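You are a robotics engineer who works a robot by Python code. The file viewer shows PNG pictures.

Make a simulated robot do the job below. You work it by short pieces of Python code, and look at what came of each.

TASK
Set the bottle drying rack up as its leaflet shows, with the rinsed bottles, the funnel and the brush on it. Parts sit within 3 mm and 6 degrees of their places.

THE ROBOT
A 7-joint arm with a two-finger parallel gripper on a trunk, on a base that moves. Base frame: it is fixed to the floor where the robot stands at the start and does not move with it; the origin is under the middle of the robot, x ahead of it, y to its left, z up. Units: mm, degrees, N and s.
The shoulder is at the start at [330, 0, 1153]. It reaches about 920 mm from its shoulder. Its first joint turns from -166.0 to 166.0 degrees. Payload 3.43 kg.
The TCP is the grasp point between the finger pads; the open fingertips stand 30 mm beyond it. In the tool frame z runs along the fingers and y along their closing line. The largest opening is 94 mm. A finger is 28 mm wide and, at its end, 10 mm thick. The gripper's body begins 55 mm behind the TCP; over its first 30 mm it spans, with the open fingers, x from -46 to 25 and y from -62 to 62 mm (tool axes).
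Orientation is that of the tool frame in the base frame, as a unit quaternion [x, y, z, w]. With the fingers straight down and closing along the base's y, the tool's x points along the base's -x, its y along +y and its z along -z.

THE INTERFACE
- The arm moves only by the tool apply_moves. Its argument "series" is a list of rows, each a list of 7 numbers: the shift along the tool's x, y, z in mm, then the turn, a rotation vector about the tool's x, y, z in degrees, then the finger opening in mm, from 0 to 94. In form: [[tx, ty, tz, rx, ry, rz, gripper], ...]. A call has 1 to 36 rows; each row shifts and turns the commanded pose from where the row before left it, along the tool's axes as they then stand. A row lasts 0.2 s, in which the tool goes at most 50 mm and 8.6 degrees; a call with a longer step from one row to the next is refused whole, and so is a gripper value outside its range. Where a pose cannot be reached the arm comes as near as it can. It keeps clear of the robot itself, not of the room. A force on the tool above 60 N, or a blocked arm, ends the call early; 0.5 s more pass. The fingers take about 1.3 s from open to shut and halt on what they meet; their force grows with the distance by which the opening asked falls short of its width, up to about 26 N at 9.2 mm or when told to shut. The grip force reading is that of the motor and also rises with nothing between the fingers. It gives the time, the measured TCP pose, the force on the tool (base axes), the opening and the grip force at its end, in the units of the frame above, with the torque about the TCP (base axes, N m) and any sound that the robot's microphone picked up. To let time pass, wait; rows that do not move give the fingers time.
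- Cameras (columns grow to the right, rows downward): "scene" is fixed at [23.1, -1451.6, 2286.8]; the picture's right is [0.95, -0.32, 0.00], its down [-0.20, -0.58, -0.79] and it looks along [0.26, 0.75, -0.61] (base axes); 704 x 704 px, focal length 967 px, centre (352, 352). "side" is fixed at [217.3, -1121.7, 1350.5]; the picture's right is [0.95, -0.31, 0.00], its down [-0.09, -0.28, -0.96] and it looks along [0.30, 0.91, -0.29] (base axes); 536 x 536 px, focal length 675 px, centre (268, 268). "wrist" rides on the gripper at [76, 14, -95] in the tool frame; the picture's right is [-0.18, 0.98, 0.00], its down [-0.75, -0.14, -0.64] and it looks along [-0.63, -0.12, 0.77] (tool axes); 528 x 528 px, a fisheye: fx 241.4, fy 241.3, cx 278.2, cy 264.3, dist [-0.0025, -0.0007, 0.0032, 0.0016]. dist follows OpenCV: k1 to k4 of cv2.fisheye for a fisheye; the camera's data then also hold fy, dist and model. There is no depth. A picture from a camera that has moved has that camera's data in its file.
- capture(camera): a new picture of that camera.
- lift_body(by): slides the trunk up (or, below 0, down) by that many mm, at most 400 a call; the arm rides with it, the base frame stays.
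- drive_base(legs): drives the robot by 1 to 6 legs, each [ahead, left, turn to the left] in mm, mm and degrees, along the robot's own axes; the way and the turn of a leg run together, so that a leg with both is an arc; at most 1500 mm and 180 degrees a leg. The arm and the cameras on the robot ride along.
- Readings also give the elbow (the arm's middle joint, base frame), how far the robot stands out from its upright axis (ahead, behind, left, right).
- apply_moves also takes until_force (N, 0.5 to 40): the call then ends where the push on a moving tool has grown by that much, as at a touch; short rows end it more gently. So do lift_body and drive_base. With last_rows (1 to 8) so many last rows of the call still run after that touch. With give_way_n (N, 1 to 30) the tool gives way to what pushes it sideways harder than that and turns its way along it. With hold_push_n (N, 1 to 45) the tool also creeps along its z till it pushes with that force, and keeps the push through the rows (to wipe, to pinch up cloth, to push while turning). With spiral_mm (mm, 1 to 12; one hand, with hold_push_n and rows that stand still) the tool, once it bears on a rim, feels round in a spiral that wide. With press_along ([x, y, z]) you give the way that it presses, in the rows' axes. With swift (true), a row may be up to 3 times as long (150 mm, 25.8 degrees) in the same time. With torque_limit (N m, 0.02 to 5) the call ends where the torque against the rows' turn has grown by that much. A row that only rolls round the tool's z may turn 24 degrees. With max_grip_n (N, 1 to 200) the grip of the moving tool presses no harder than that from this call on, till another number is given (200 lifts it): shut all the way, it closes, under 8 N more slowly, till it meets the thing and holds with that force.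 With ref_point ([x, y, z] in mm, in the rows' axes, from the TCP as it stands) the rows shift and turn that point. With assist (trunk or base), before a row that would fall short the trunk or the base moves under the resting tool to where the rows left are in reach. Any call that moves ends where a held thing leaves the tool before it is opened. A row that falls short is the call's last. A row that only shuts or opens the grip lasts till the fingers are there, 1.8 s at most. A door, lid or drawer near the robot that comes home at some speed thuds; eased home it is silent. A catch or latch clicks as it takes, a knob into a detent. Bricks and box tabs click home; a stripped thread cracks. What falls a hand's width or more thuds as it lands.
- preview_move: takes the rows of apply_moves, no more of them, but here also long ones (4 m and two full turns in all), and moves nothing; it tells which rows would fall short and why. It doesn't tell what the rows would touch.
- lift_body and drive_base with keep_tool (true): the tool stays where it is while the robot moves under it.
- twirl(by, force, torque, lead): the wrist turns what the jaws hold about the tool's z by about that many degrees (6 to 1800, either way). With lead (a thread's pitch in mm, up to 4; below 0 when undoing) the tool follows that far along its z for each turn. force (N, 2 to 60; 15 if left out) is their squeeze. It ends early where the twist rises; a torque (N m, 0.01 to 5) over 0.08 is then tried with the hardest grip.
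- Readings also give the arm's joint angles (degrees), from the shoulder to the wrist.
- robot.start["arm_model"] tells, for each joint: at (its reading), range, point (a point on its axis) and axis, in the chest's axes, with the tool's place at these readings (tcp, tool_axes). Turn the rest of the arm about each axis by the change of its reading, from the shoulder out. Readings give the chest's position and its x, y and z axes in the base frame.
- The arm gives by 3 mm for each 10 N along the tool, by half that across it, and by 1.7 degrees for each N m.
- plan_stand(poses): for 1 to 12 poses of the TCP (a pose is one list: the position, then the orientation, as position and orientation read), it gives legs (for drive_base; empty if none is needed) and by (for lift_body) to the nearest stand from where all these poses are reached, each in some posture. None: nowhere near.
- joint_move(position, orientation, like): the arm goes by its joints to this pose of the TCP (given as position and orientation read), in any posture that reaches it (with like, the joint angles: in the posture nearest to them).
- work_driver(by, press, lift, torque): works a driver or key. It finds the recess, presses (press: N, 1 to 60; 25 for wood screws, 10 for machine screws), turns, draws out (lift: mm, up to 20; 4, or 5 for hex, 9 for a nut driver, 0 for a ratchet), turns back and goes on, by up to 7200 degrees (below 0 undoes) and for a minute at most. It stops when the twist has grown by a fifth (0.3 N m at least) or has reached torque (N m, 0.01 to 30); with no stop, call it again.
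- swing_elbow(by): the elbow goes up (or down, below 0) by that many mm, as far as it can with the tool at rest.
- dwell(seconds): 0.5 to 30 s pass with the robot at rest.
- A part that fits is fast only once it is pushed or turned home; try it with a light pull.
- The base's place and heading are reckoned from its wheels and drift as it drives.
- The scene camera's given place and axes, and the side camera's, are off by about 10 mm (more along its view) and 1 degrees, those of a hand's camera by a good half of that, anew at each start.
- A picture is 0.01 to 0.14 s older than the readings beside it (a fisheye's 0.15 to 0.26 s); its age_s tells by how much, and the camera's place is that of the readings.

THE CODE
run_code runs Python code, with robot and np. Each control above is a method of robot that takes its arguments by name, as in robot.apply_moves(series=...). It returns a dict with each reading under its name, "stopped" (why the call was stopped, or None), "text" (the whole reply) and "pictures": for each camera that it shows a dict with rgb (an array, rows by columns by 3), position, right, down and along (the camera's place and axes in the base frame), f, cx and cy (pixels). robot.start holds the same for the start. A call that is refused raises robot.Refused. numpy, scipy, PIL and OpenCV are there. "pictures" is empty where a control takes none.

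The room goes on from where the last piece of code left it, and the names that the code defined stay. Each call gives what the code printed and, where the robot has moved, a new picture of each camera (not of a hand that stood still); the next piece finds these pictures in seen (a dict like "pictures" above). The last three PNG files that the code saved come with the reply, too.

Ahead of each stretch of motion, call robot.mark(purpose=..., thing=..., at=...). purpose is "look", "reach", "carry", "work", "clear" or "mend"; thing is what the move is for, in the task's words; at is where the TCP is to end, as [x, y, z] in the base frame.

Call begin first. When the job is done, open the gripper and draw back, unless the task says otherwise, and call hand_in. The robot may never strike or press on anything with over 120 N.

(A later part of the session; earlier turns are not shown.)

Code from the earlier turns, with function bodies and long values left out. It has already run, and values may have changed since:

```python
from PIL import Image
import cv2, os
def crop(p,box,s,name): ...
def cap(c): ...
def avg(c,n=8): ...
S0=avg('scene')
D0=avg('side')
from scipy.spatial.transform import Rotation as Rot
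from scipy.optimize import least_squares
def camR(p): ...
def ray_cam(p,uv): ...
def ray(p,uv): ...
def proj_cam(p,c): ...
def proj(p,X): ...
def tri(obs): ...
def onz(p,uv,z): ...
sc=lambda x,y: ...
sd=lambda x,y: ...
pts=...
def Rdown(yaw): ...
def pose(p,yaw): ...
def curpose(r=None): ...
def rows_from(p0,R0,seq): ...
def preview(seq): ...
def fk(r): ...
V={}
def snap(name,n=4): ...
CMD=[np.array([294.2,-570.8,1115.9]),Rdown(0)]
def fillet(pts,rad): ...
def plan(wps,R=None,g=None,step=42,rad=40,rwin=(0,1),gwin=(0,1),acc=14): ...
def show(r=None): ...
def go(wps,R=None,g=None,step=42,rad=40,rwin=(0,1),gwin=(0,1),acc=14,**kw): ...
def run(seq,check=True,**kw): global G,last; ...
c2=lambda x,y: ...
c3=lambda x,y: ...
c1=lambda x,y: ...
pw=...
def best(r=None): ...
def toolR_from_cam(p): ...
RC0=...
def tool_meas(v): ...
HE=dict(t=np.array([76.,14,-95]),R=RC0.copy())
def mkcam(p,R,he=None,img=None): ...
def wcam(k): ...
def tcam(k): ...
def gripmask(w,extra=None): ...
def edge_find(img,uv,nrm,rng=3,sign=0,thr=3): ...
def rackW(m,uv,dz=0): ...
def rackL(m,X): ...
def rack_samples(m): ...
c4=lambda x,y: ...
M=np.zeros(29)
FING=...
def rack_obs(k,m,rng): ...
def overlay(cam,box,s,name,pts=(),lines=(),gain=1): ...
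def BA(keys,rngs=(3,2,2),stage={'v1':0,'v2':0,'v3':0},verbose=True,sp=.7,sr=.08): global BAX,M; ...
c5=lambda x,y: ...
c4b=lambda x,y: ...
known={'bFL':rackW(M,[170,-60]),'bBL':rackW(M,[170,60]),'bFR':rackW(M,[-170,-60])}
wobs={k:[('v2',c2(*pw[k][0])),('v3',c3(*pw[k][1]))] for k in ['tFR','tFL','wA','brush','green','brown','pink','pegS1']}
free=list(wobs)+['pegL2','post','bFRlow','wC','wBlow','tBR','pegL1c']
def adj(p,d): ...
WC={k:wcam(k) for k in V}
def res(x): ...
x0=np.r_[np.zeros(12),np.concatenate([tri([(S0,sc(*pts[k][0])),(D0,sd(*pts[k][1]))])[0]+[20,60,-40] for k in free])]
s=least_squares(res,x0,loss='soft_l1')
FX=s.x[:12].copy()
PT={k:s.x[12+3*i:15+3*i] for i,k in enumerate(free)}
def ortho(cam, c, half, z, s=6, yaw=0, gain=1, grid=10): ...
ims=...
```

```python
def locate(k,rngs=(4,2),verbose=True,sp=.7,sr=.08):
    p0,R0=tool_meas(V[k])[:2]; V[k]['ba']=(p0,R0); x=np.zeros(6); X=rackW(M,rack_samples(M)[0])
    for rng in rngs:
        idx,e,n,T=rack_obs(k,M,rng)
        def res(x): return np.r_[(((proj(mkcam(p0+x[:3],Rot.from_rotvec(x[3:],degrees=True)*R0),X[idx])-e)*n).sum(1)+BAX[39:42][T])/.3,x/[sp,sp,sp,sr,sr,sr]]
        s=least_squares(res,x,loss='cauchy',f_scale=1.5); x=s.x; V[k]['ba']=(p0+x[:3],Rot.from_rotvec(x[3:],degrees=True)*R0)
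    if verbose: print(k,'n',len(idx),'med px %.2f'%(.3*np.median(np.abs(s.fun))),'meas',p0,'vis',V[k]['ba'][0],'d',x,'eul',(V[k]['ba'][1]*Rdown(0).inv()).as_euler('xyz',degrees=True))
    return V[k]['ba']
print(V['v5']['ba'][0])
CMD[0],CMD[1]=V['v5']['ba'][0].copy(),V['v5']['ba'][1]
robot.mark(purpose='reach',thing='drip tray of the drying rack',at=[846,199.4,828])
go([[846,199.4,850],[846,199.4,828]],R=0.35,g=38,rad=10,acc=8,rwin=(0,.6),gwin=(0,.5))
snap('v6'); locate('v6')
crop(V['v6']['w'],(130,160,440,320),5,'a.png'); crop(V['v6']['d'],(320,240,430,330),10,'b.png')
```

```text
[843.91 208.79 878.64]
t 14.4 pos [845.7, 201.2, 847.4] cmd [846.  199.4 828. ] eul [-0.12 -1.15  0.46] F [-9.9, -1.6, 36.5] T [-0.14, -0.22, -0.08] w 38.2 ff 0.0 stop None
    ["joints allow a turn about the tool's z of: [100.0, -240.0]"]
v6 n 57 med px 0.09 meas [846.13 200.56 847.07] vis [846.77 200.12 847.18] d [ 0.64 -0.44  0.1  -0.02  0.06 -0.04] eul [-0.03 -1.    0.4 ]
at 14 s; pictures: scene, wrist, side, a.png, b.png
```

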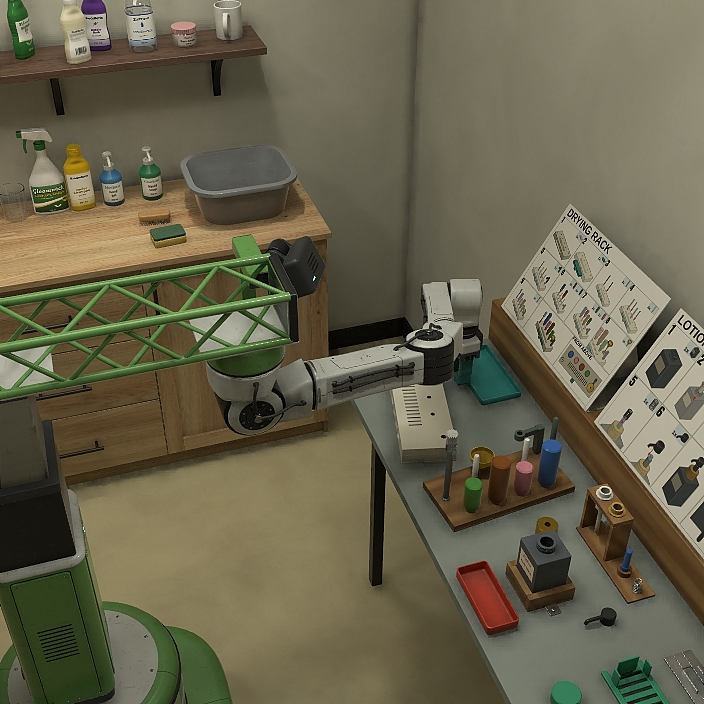

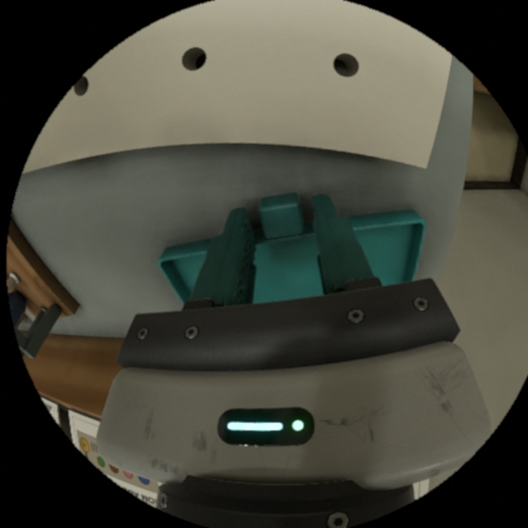

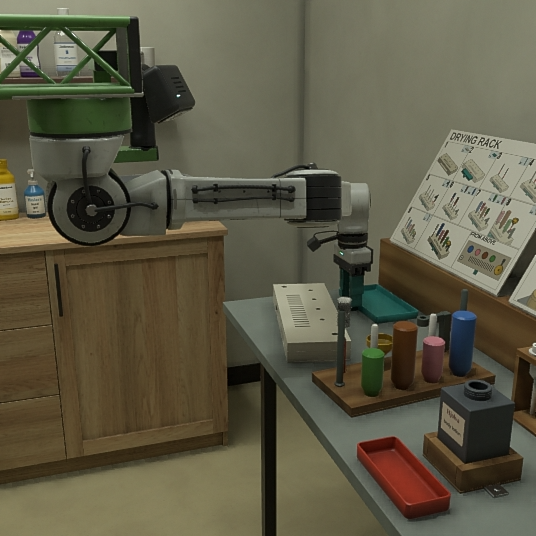

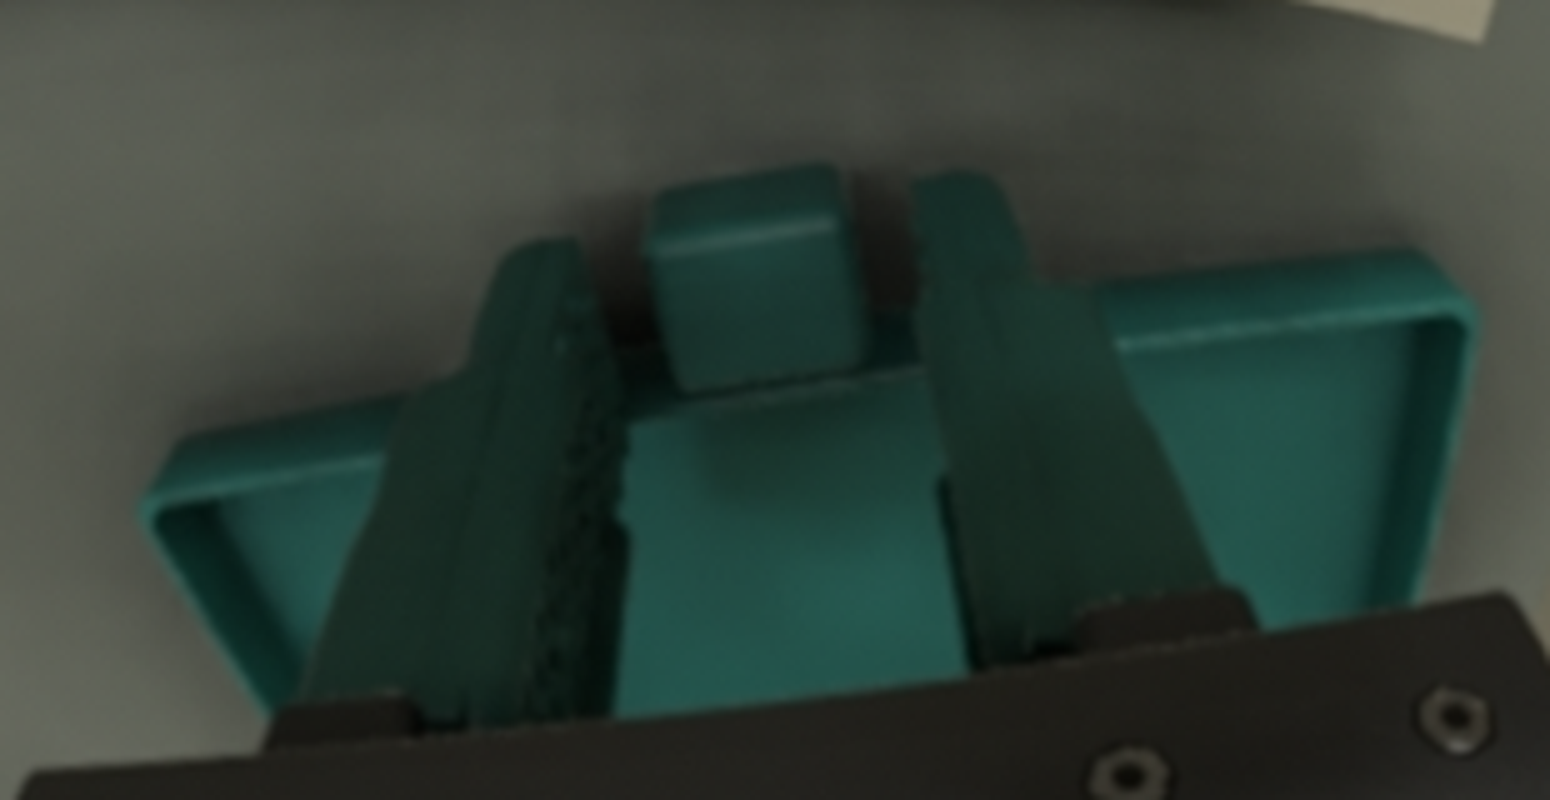

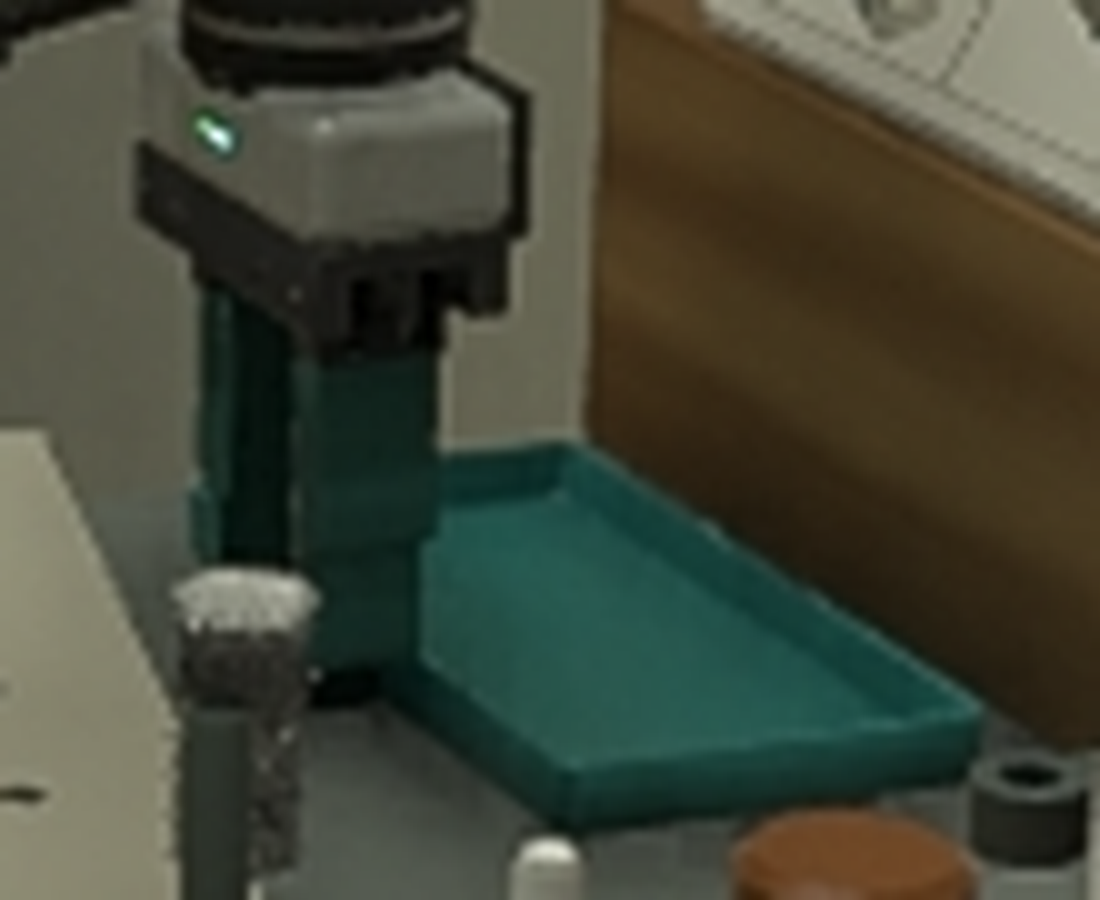

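```python
robot.mark(purpose='mend',thing='drip tray of the drying rack',at=[842,200,850])
go([[845,199.6,850],[842,200,851]],rad=2,acc=10)
snap('v7')
FING+=[(38.2,1,1,(130+911/5-.5,160+180/5-.5)),(38.2,-1,1,(130+578/5-.5,160+237/5-.5)),(38.2,-1,-1,(130+630/5-.5,160+428/5-.5)),
       (82.7,1,1,tuple(c1(880,245))),(82.7,-1,1,tuple(c1(323,339))),(82.7,-1,-1,tuple(c1(375,476)))]
def BA(keys,rngs=(3,2,2),stage={'v1':0,'v2':0,'v3':0},verbose=True,sp=.7,sr=.08,extra=None):
    global M,BAX
    meas={k:tool_meas(V[k])[:2] for k in keys}
    M[8:10]=[-37,-7]
    x=np.r_[M,HE['t'],Rot.from_matrix(HE['R']@RC0.T).as_rotvec(degrees=True),13,0,0,0,np.zeros(3),np.zeros(6*len(keys)),1.]; M0=M.copy()
    sm=np.full(29,20.); sm[8:10]=.01
    def unpack(x):
        he=dict(t=x[29:32],R=Rot.from_rotvec(x[32:35],degrees=True).as_matrix()@RC0); ps={}
        for i,k in enumerate(keys):
            d=x[42+6*i:48+6*i]; p=meas[k][0]+d[:3]; R=Rot.from_rotvec(d[3:],degrees=True)*meas[k][1]
            if k in stage:
                Q=Rot.from_euler('z',x[38],degrees=True); c=np.array([-70,-140,0]); p=c+Q.apply(p-c)+[x[36],x[37],0]; R=Q*R
            ps[k]=(p,R)
        return he,ps
    for rng in rngs:
        obs={k:rack_obs(k,M,rng) for k in keys}
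        def res(x,split=False):
            m=x[:29]; he,ps=unpack(x); X=rackW(m,rack_samples(m)[0]); out=[]
            for k in keys:
                idx,e,n,T=obs[k]; out.append((((proj(mkcam(*ps[k],he),X[idx])-e)*n).sum(1)+x[39:42][T])/.3)
            c=mkcam(np.zeros(3),Rot.identity(),he)
            out.append(np.concatenate([(proj(c,[sx*x[35],s*(w/2+x[-1]),30])-uv)/.5 for w,s,sx,uv in FING]))
            out.append((x[42:-1].reshape(-1,6)/[sp,sp,sp,sr,sr,sr]).ravel())
            out.append(np.r_[(x[29:32]-[76,14,-95])/4,x[32:35]/.6,(x[35]-13)/2,x[36:38]/1.5,x[38]/.1,x[39:42]/.5,(m-M0)/sm,(m[4]-170)/.5,x[-1]/3])
            if extra: out.append(np.atleast_1d(extra(x)))
            return out if split else np.concatenate(out)
        s=least_squares(res,x,loss='soft_l1',f_scale=1.5,max_nfev=15); x=s.x
        M=x[:29].copy(); he,ps=unpack(x); HE.update(he)
        for k in keys: V[k]['ba']=ps[k]
    BAX=x; o=res(x,True); sd_=np.sqrt(np.diag(np.linalg.inv(s.jac.T@s.jac)))
    if verbose:
        for i,k in enumerate(keys): print(k,len(o[i]),'rms px %.2f'%(.3*np.sqrt(np.mean(o[i]**2))),x[42+6*i:48+6*i])
        print('fing rms',np.std(o[len(keys)]*.5),'gap',x[-1]); print('rack',M[:11],'sd',sd_[:4]); print(M[11:].reshape(6,3).T); print('HE',x[29:42],'sd',sd_[29:35])
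Mold=M.copy(); locate('v7')
BA(['v2','v3','v4','v5','v6','v7']); print(M[:3]-Mold[:3])
```

```text
t 15.4 pos [843.5, 198.5, 851.9] cmd [842. 200. 851.] eul [-0.12 -0.23  0.34] F [0.6, 0.4, -0.6] T [-0.01, 0.02, 0.0] w 38.2 ff 0.0 stop None
    ["joints allow a turn about the tool's z of: [100.0, -240.0]"]
v7 n 62 med px 0.05 meas [842.97 198.44 851.99] vis [844.71 198.85 849.31] d [ 1.74  0.41 -2.68 -0.01  0.01 -0.  ] eul [-0.1  -0.28  0.34]
v2 201 rms px 0.11 [ 0.28  1.64 -0.15  0.05 -0.04 -0.02]
v3 211 rms px 0.11 [-0.62 -1.19  0.94 -0.    0.03  0.01]
v4 230 rms px 0.11 [ 0.08 -0.58 -0.21 -0.03 -0.    0.01]
v5 81 rms px 0.19 [-0.75  0.49  0.16 -0.01 -0.01  0.03]
v6 57 rms px 0.10 [ 0.04 -0.44  0.5  -0.01  0.05 -0.02]
v7 62 rms px 0.08 [ 1.09  0.4  -2.27 -0.01 -0.03  0.01]
fing rms 0.4205334651022785 gap 0.866282576939479
rack [712.7  126.72 840.56 -14.16 170.13  59.9  -92.06  12.29 -37.    -7.     1.33] sd [0.75 0.5  1.22 0.14]
[[ 122.19   62.15    2.08  -58.04 -135.2   152.17]
 [  21.92   21.9    21.91   21.87   34.95  -36.02]
 [   5.31    5.31    5.32    5.27    6.36    6.59]]
HE [ 72.12  12.18 -97.78   0.43  -0.09   0.1   13.39  -1.42   0.46   0.01   0.15  -0.45   0.27] sd [0.66 0.25 1.08 0.06 0.1  0.13]
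[-2.51  0.32  3.83]
at 15 s; pictures: scene, wrist, side
```

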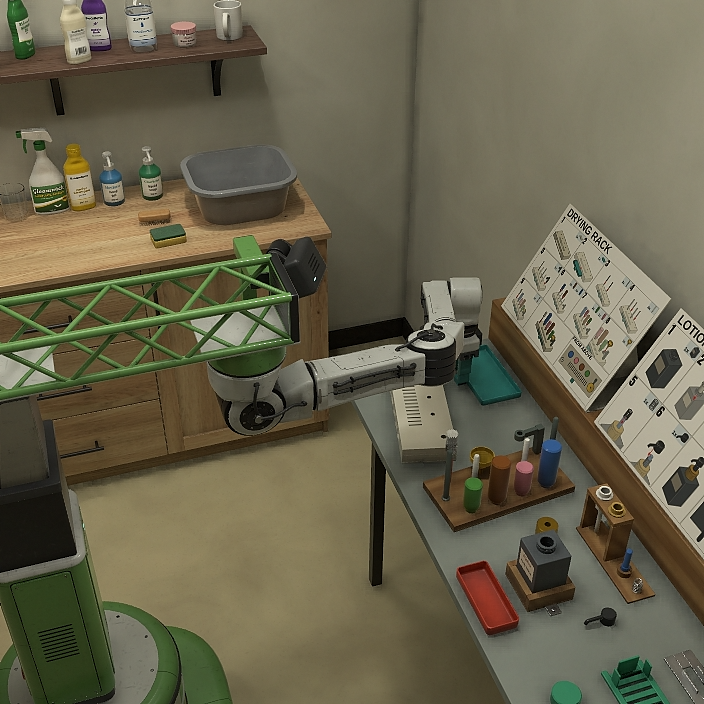

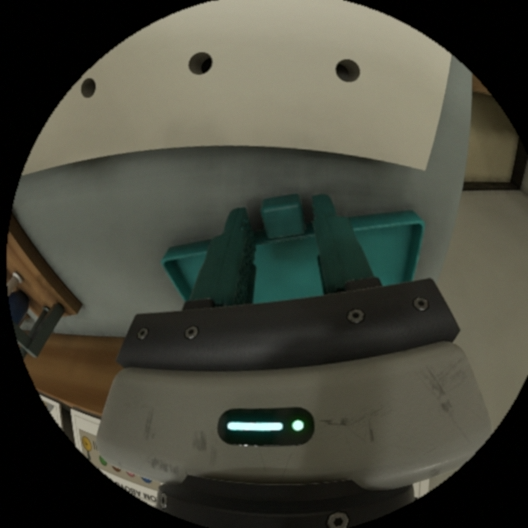

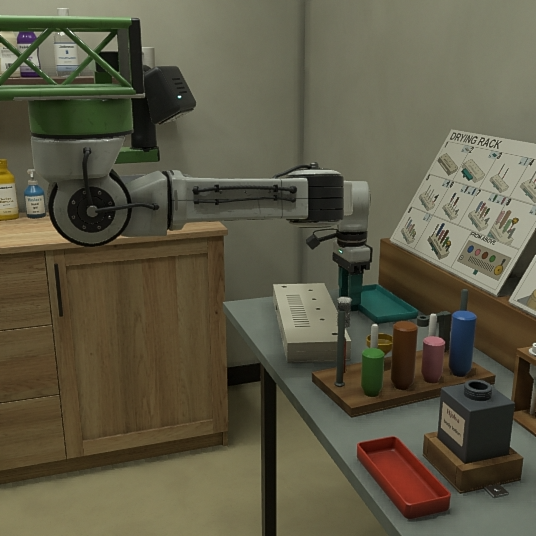

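```python
for i in range(4):
    p=cap('wrist'); p['f32']=p['rgb'].astype(np.float32); V['tmp']=dict(V['v7']); V['tmp']['w']=p; print(p['age_s'],p['position']); locate('tmp',sp=3,sr=.2)
del V['tmp']
for k in ['v2','v3','v4','v5','v6','v7']:
    ba=V[k]['ba']; locate(k,sp=5,sr=.3); V[k]['ba']=ba; print('    cmd',V[k]['cmd'][0],V[k]['r']['chest position'],V[k]['r']['joint angles'])
```

```text
0.211 [766.7 212.  946. ]
tmp n 62 med px 0.06 meas [842.97 198.44 851.99] vis [844.06 198.84 849.74] d [ 1.09  0.4  -2.25 -0.   -0.04  0.  ] eul [-0.09 -0.33  0.35]
0.211 [766.7 212.  946. ]
tmp n 62 med px 0.05 meas [842.97 198.44 851.99] vis [844.05 198.86 849.75] d [ 1.09  0.42 -2.24 -0.01 -0.05  0.01] eul [-0.09 -0.33  0.36]
0.211 [766.7 212.  946. ]
tmp n 62 med px 0.07 meas [842.97 198.44 851.99] vis [844.05 198.85 849.75] d [ 1.09  0.4  -2.24 -0.01 -0.05  0.01] eul [-0.09 -0.33  0.35]
0.211 [766.7 212.  946. ]
tmp n 62 med px 0.05 meas [842.97 198.44 851.99] vis [844.05 198.85 849.74] d [ 1.09  0.41 -2.25 -0.01 -0.04  0.01] eul [-0.09 -0.32  0.36]
v2 n 201 med px 0.06 meas [ 691.92 -181.01 1056.89] vis [ 690.57 -178.72 1056.5 ] d [-1.35  2.29 -0.4   0.06 -0.1  -0.02] eul [-0.16 -0.28 -0.16]
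    cmd [ 690. -180. 1060.] [252.3, -171.0, 1152.6] [57.0, 106.3, -81.2, 124.3, 108.1, -88.0, 68.4]
v3 n 211 med px 0.07 meas [757.77 -13.7  992.13] vis [755.69 -14.29 993.11] d [-2.08 -0.59  0.98 -0.01  0.02  0.01] eul [-0.09  0.16 -0.22]
    cmd [755. -15. 995.] [251.7, -171.0, 1151.6] [28.6, 101.7, -92.7, 107.2, 100.5, -84.1, 78.0]
v4 n 230 med px 0.06 meas [776.04  47.06 993.14] vis [776.16  46.46 992.91] d [ 0.13 -0.6  -0.23 -0.03  0.01  0.01] eul [-0.04  0.08 -0.19]
    cmd [776.01  47.05 993.12] [271.2, -110.1, 1151.9] [28.7, 101.7, -92.6, 107.3, 100.5, -84.1, 78.1]
v5 n 81 med px 0.06 meas [844.03 208.27 878.79] vis [843.22 208.76 879.07] d [-0.82  0.48  0.28 -0.   -0.08  0.04] eul [ 0.14  0.07 -0.16]
    cmd [842. 207. 880.] [272.2, -110.2, 1150.9] [-1.2, 89.0, -100.0, 69.8, 92.7, -80.2, 71.1]
v6 n 57 med px 0.05 meas [846.13 200.56 847.07] vis [846.22 200.12 847.18] d [ 0.09 -0.45  0.1   0.05  0.33 -0.02] eul [ 0.04 -0.73  0.42]
    cmd [846.  199.4 828. ] [270.6, -110.7, 1150.8] [-0.7, 86.7, -102.3, 69.8, 90.2, -77.0, 70.5]
v7 n 62 med px 0.05 meas [842.97 198.44 851.99] vis [844.05 198.85 849.78] d [ 1.08  0.4  -2.21 -0.02 -0.07  0.01] eul [-0.11 -0.35  0.35]
    cmd [842. 200. 851.] [270.5, -110.9, 1150.5] [0.0, 87.1, -101.5, 71.1, 90.6, -78.1, 71.1]
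at 15 s; pictures: none, as the robot has not moved
```

```python
ZC=lambda x:(x[2]-842.1)/.5
BA(['v2','v3','v4','v5','v6'],extra=ZC,sp=1.0); dW=M[:3]-Mold[:3]; print(dW)
def go(wps,R=None,g=None,step=42,rad=40,rwin=(0,1),gwin=(0,1),acc=14,still=1,**kw):
    seq=plan(wps,R,g,step,rad,rwin,gwin,acc)
    return run(seq+[seq[-1]]*still,**kw)
robot.mark(purpose='reach',thing='drip tray of the drying rack',at=[842,199.7,833])
go([[841.2,200.8,846],[841.2,200.8,833]],rad=2,acc=5,step=5,until_force=5)
snap('v8'); locate('v8',sp=2)
crop(V['v8']['w'],(130,160,440,320),5,'a.png')
```

```text
v2 201 rms px 0.11 [ 0.28  1.77 -0.26  0.04 -0.04 -0.02]
v3 211 rms px 0.11 [-0.73 -1.14  0.92 -0.01  0.02  0.  ]
v4 230 rms px 0.11 [ 0.46 -0.45 -0.26 -0.03 -0.    0.01]
v5 81 rms px 0.19 [-0.44  0.57  0.18 -0.01 -0.02  0.03]
v6 57 rms px 0.10 [ 0.38 -0.35  0.55 -0.01  0.04 -0.02]
fing rms 0.4287683035458326 gap 1.1690239266508224
rack [712.38 126.94 841.84 -14.16 170.07  59.9  -92.02  12.28 -37.    -7.     1.33] sd [0.74 0.65 0.5  0.15]
[[ 122.13   62.13    2.08  -58.02 -135.14  152.1 ]
 [  21.91   21.88   21.89   21.86   34.93  -36.  ]
 [   5.31    5.3     5.3     5.26    6.35    6.58]]
HE [ 72.77  12.27 -98.99   0.43  -0.08   0.1   13.51  -0.94   0.55   0.01   0.13  -0.45   0.27] sd [0.51 0.26 0.7  0.07 0.11 0.14]
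[-2.83  0.54  5.12]
t 17.1 pos [841.8, 199.6, 834.4] cmd [841.2 200.8 833. ] eul [-0.11 -0.11  0.34] F [-0.7, -0.4, 0.0] T [0.05, -0.03, 0.0] w 38.2 ff 0.0 stop None
    ["joints allow a turn about the tool's z of: [100.0, -240.0]"]
v8 n 54 med px 0.05 meas [842.14 200.14 834.72] vis [842.38 200.73 835.04] d [ 0.24  0.59  0.32  0.04 -0.02  0.01] eul [-0.09 -0.16  0.38]
at 17 s; pictures: scene, wrist, side, a.png
```

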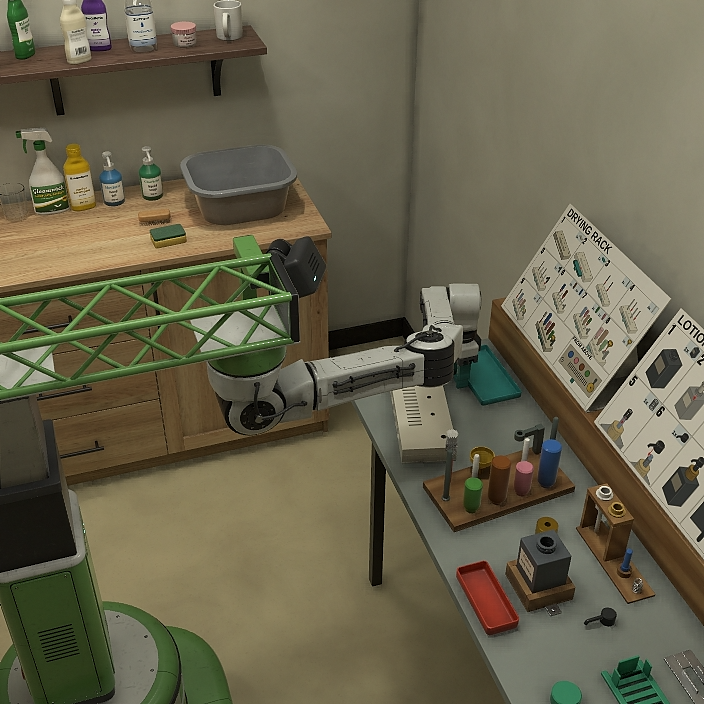

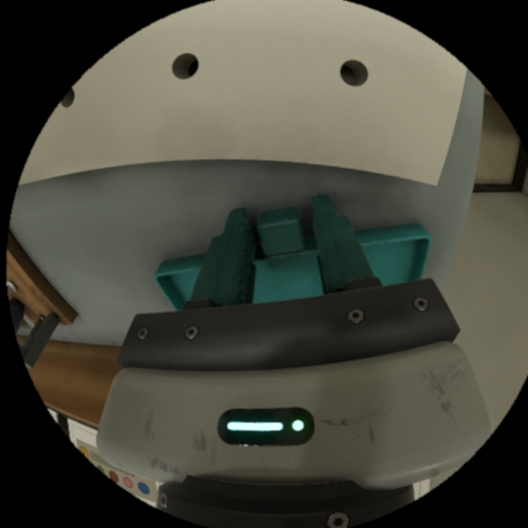

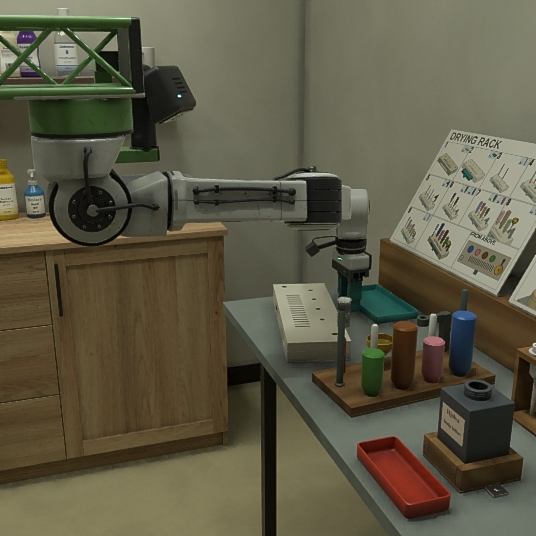

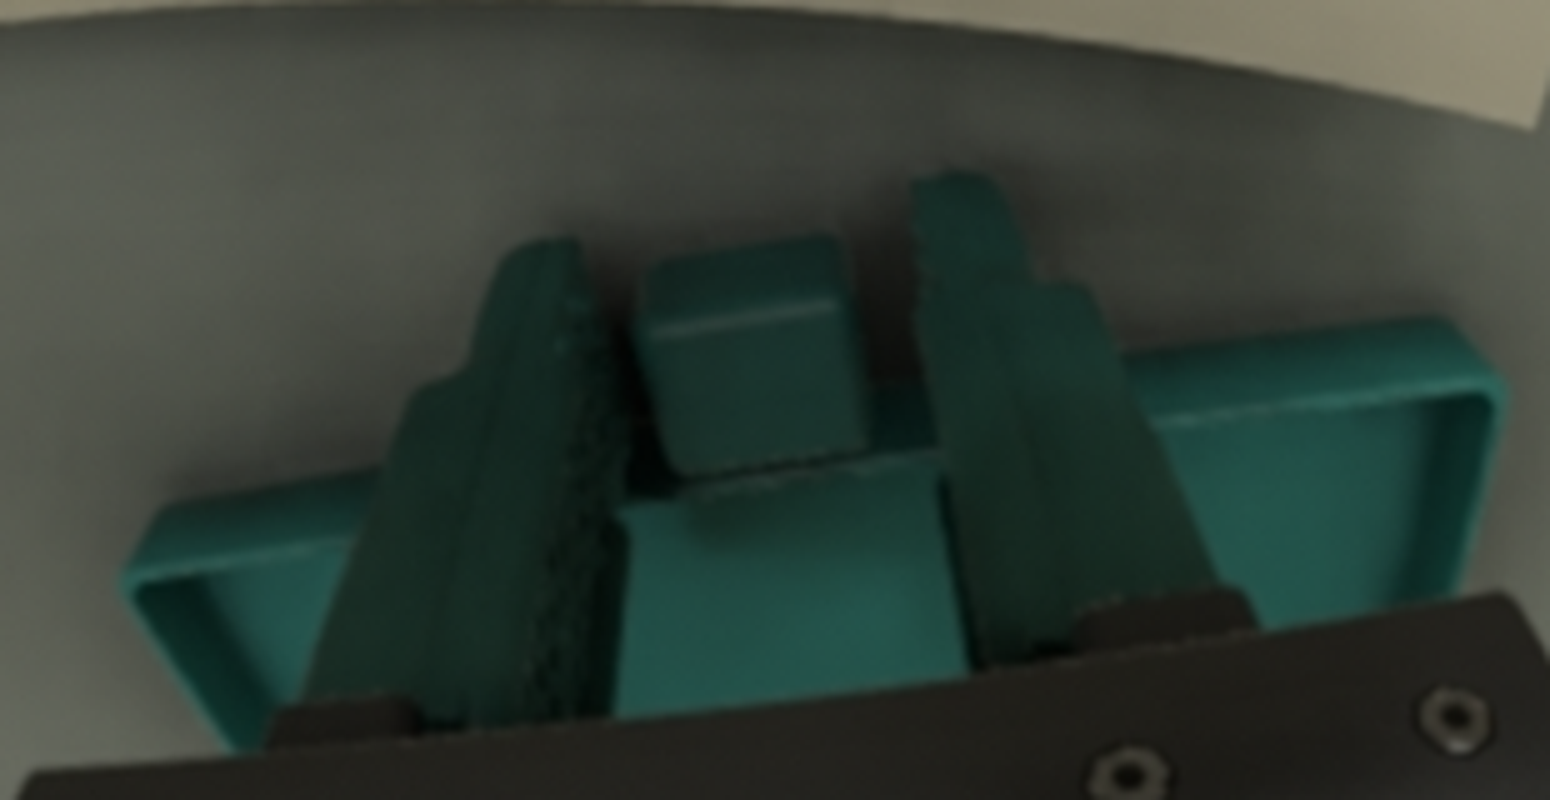

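```python
def grip(g,**kw): return run([(CMD[0].copy(),CMD[1],g)],check=False,**kw)
run([(CMD[0]+[0,-.5,-1.3],CMD[1],38),(CMD[0]+[0,-.5,-1.3],CMD[1],0)],check=False)
snap('v9'); locate('v9',sp=2)
robot.mark(purpose='carry',thing='drip tray of the drying rack',at=[637,146,836])
go([CMD[0]+[-3,0,70]],acc=9)
snap('v10'); locate('v10',sp=2)
Image.fromarray(np.vstack([cv2.resize(V[k]['w']['rgb'][180:320,130:450],None,fx=5,fy=5,interpolation=cv2.INTER_CUBIC) for k in ('v9','v10')])).save('a.png')
crop(V['v10']['d'],(320,220,440,320),10,'b.png')
```

```text
t 18.0 pos [840.5, 198.8, 832.8] cmd [841.2 200.3 831.7] eul [-0.11 -0.11  0.34] F [-0.2, -0.7, 0.7] T [0.0, -0.01, 0.0] w 25.0 ff 25.7 stop None
    ["joints allow a turn about the tool's z of: [100.0, -240.0]"]
v9 n 53 med px 0.06 meas [841.06 198.66 832.93] vis [842.13 199.66 832.58] d [ 1.08  1.   -0.35 -0.01 -0.02  0.  ] eul [-0.14 -0.18  0.39]
t 19.8 pos [838.5, 198.7, 903.7] cmd [838.2 200.3 901.7] eul [-0.12 -0.11  0.46] F [0.1, 0.9, -0.9] T [0.01, -0.01, 0.0] w 24.9 ff 25.8 stop None
    ["joints allow a turn about the tool's z of: [100.0, -240.0]"]
v10 n 108 med px 0.07 meas [838.14 198.59 903.36] vis [838.26 199.62 901.76] d [ 0.12  1.03 -1.6  -0.06 -0.01 -0.01] eul [-0.18 -0.12  0.39]
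at 20 s; pictures: scene, wrist, side, a.png, b.png
```

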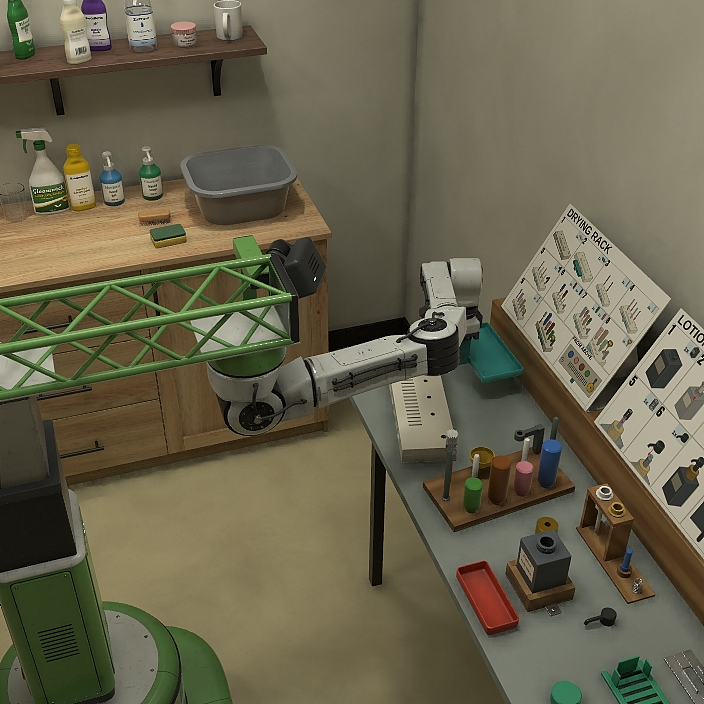

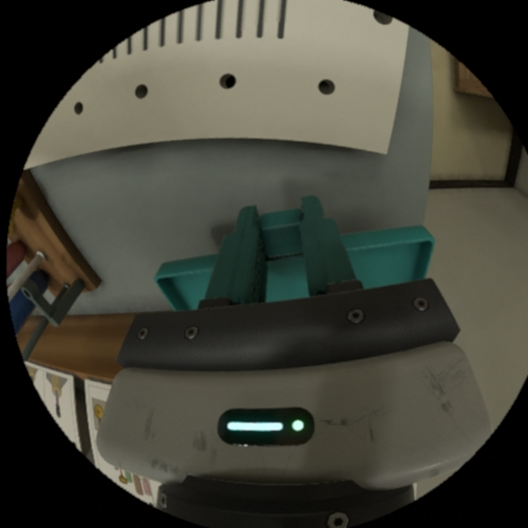

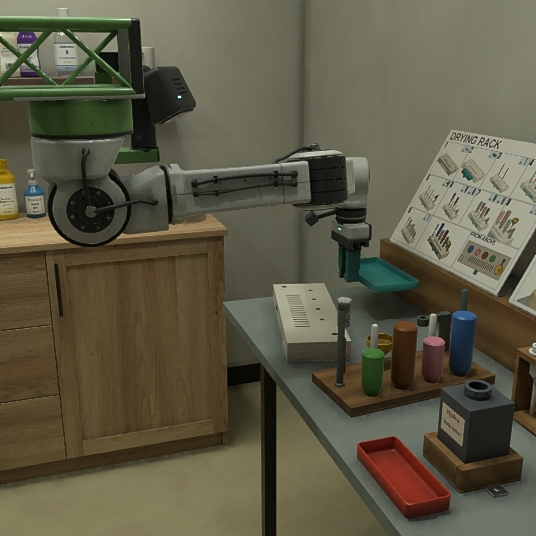

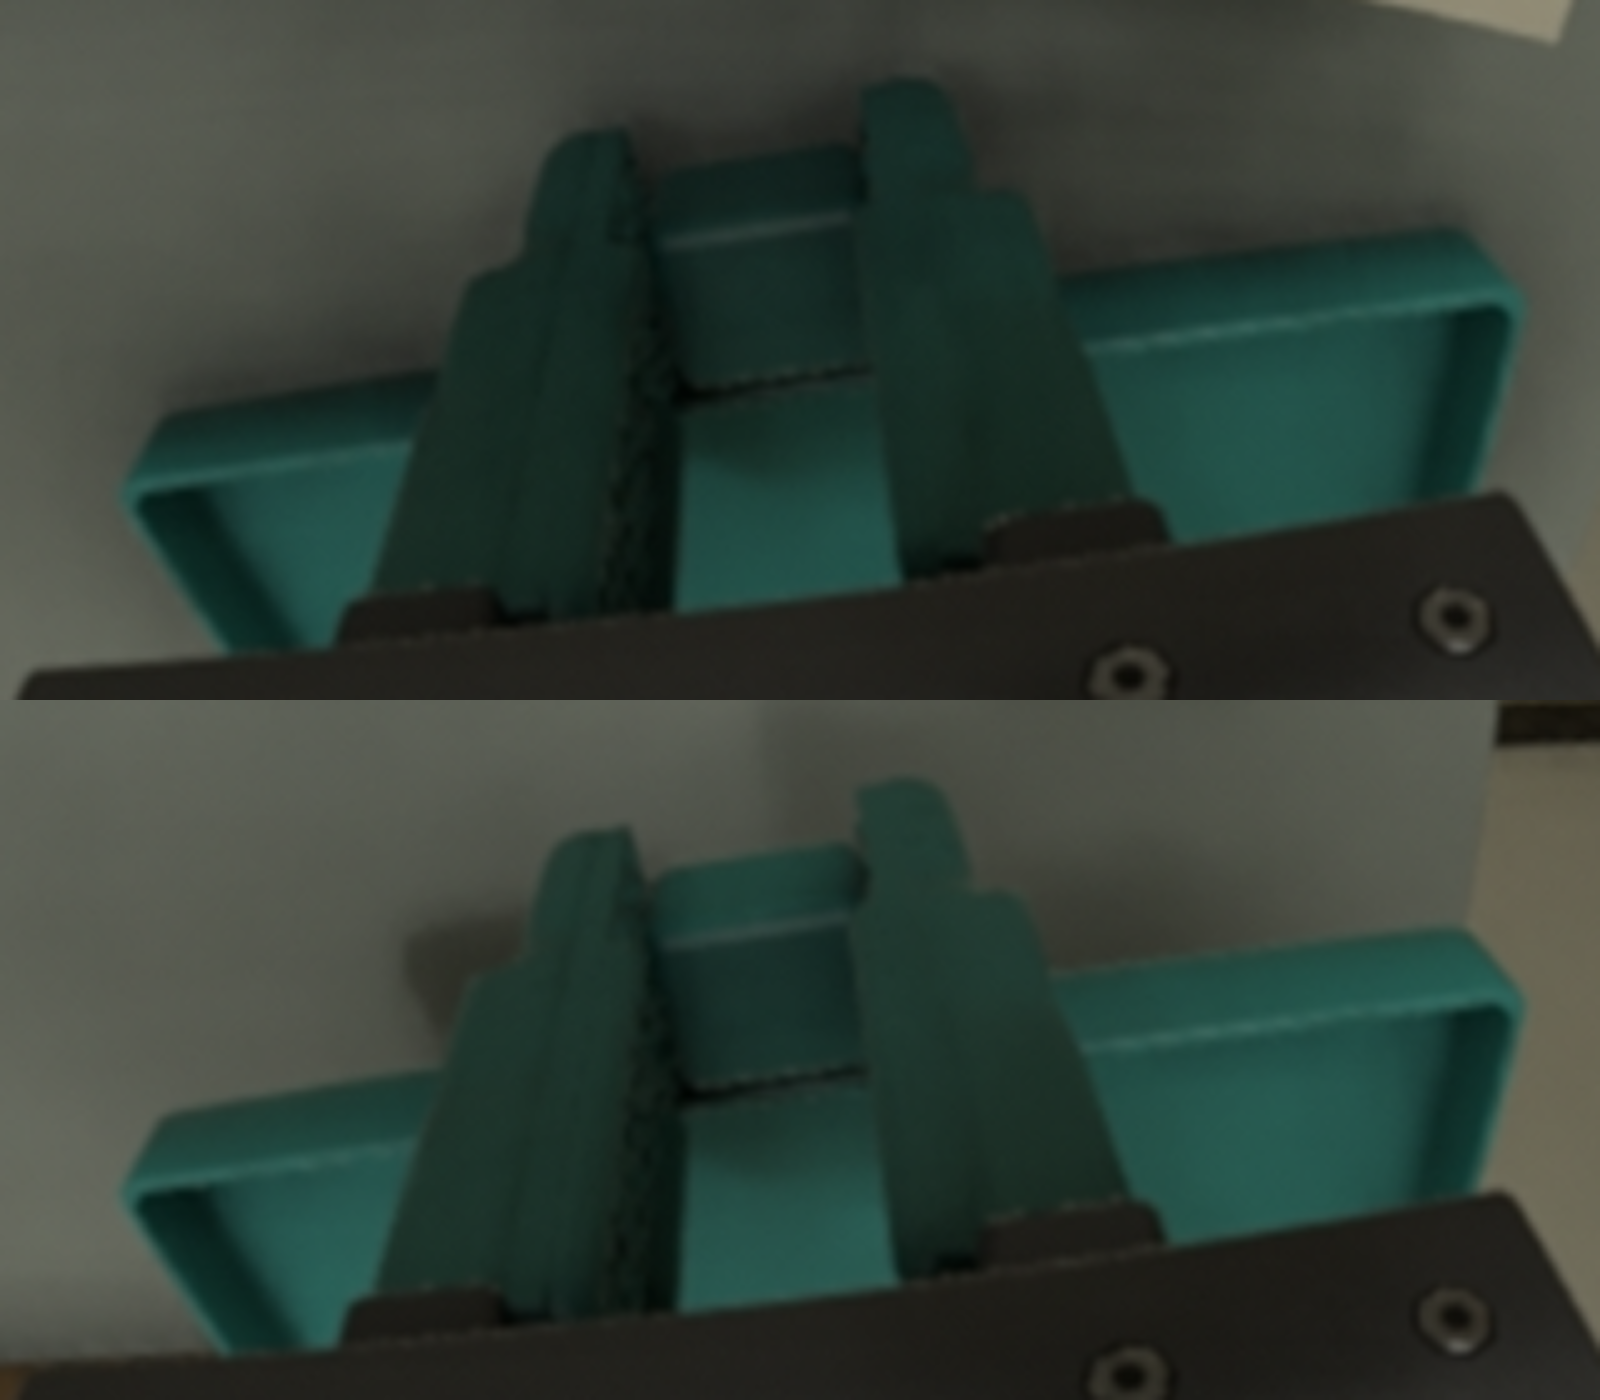

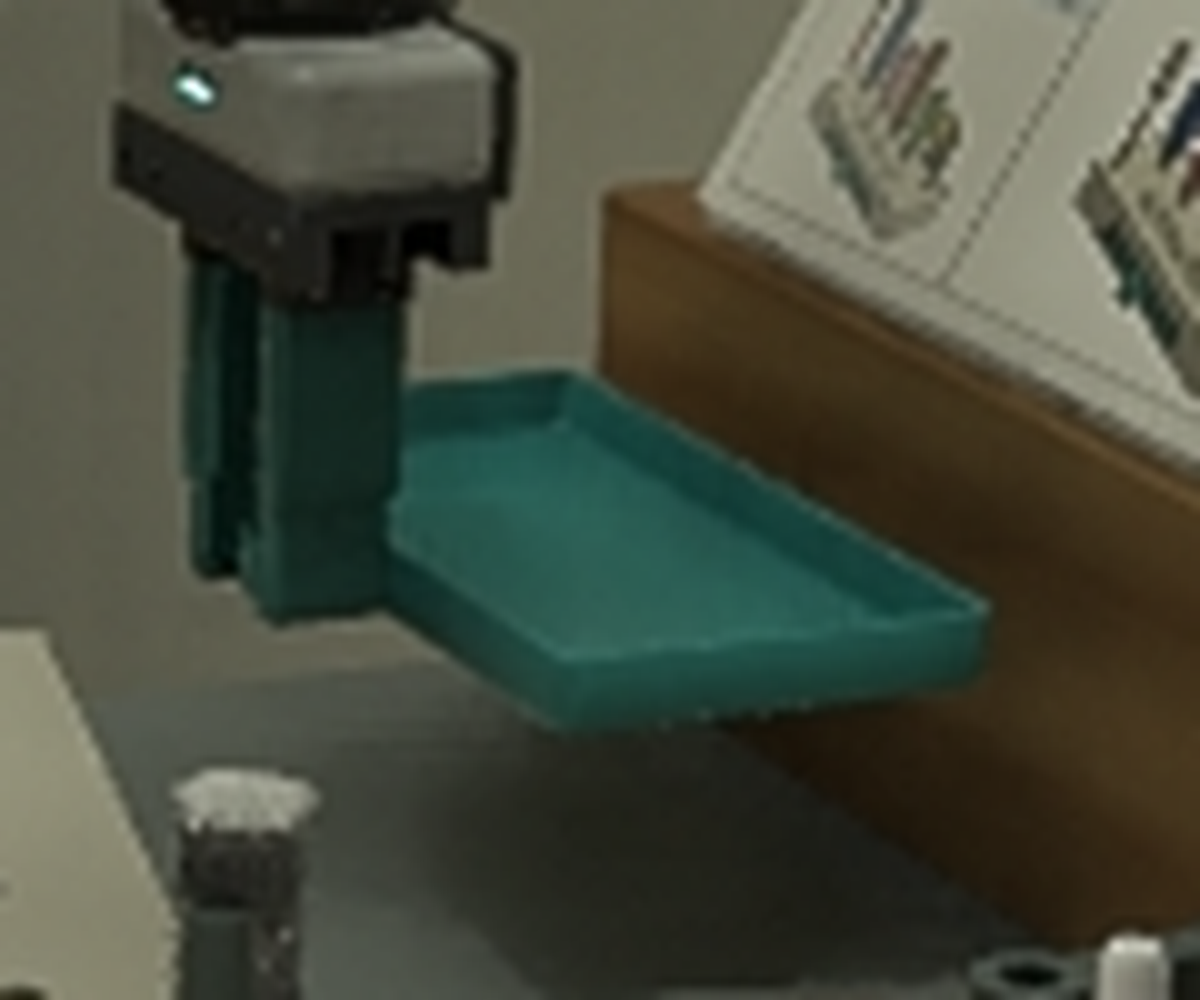

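```python
YAW=M[3]
p=rackW(M,[0,-108]); p[2]=902
go([p],R=YAW,acc=10,step=36)
snap('v11'); V['v11']['occ']=[[[155,262],[240,250],[255,205],[305,205],[340,230],[432,224],[440,290],[160,320]]]; locate('v11',sp=2)
cam=wcam('v11')
def face(cam,s=5,gain=1.5,v=-60):
    uu,zz=np.meshgrid(np.arange(175,-175,-1/s),np.arange(5,-50,-1/(2*s)))
    X=rackW(M,np.stack([uu,0*uu+v],-1)); X[...,2]+=zz; q=proj(cam,X).astype(np.float32)
    im=np.clip(cv2.remap(cam['f32'],q[...,0],q[...,1],cv2.INTER_CUBIC)*gain,0,255).astype(np.uint8)
    for u in range(-150,151,50):
        for z in range(0,-50,-10): cv2.circle(im,(int((175-u)*s),int((5-z)*2*s)),2,(255,0,0),-1)
    return im
Image.fromarray(np.vstack([face(cam),face(wcam('v1'))])).save('a.png'); crop(cam,(80,130,480,330),4,'b.png')
```

```text
t 22.2 pos [608.8, 151.5, 904.2] cmd [607.66 153.36 902.  ] eul [ -0.1   -0.13 -14.02] F [0.0, -0.9, -1.4] T [0.0, 0.04, 0.03] w 24.9 ff 26.2 stop None
    ["joints allow a turn about the tool's z of: [40.0, -290.0]"]
v11 n 34 med px 0.06 meas [608.38 151.32 903.98] vis [610.23 152.52 901.52] d [ 1.85  1.2  -2.46  0.04 -0.01 -0.03] eul [ -0.04  -0.2  -14.09]
at 22 s; pictures: scene, wrist, side, a.png, b.png
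```

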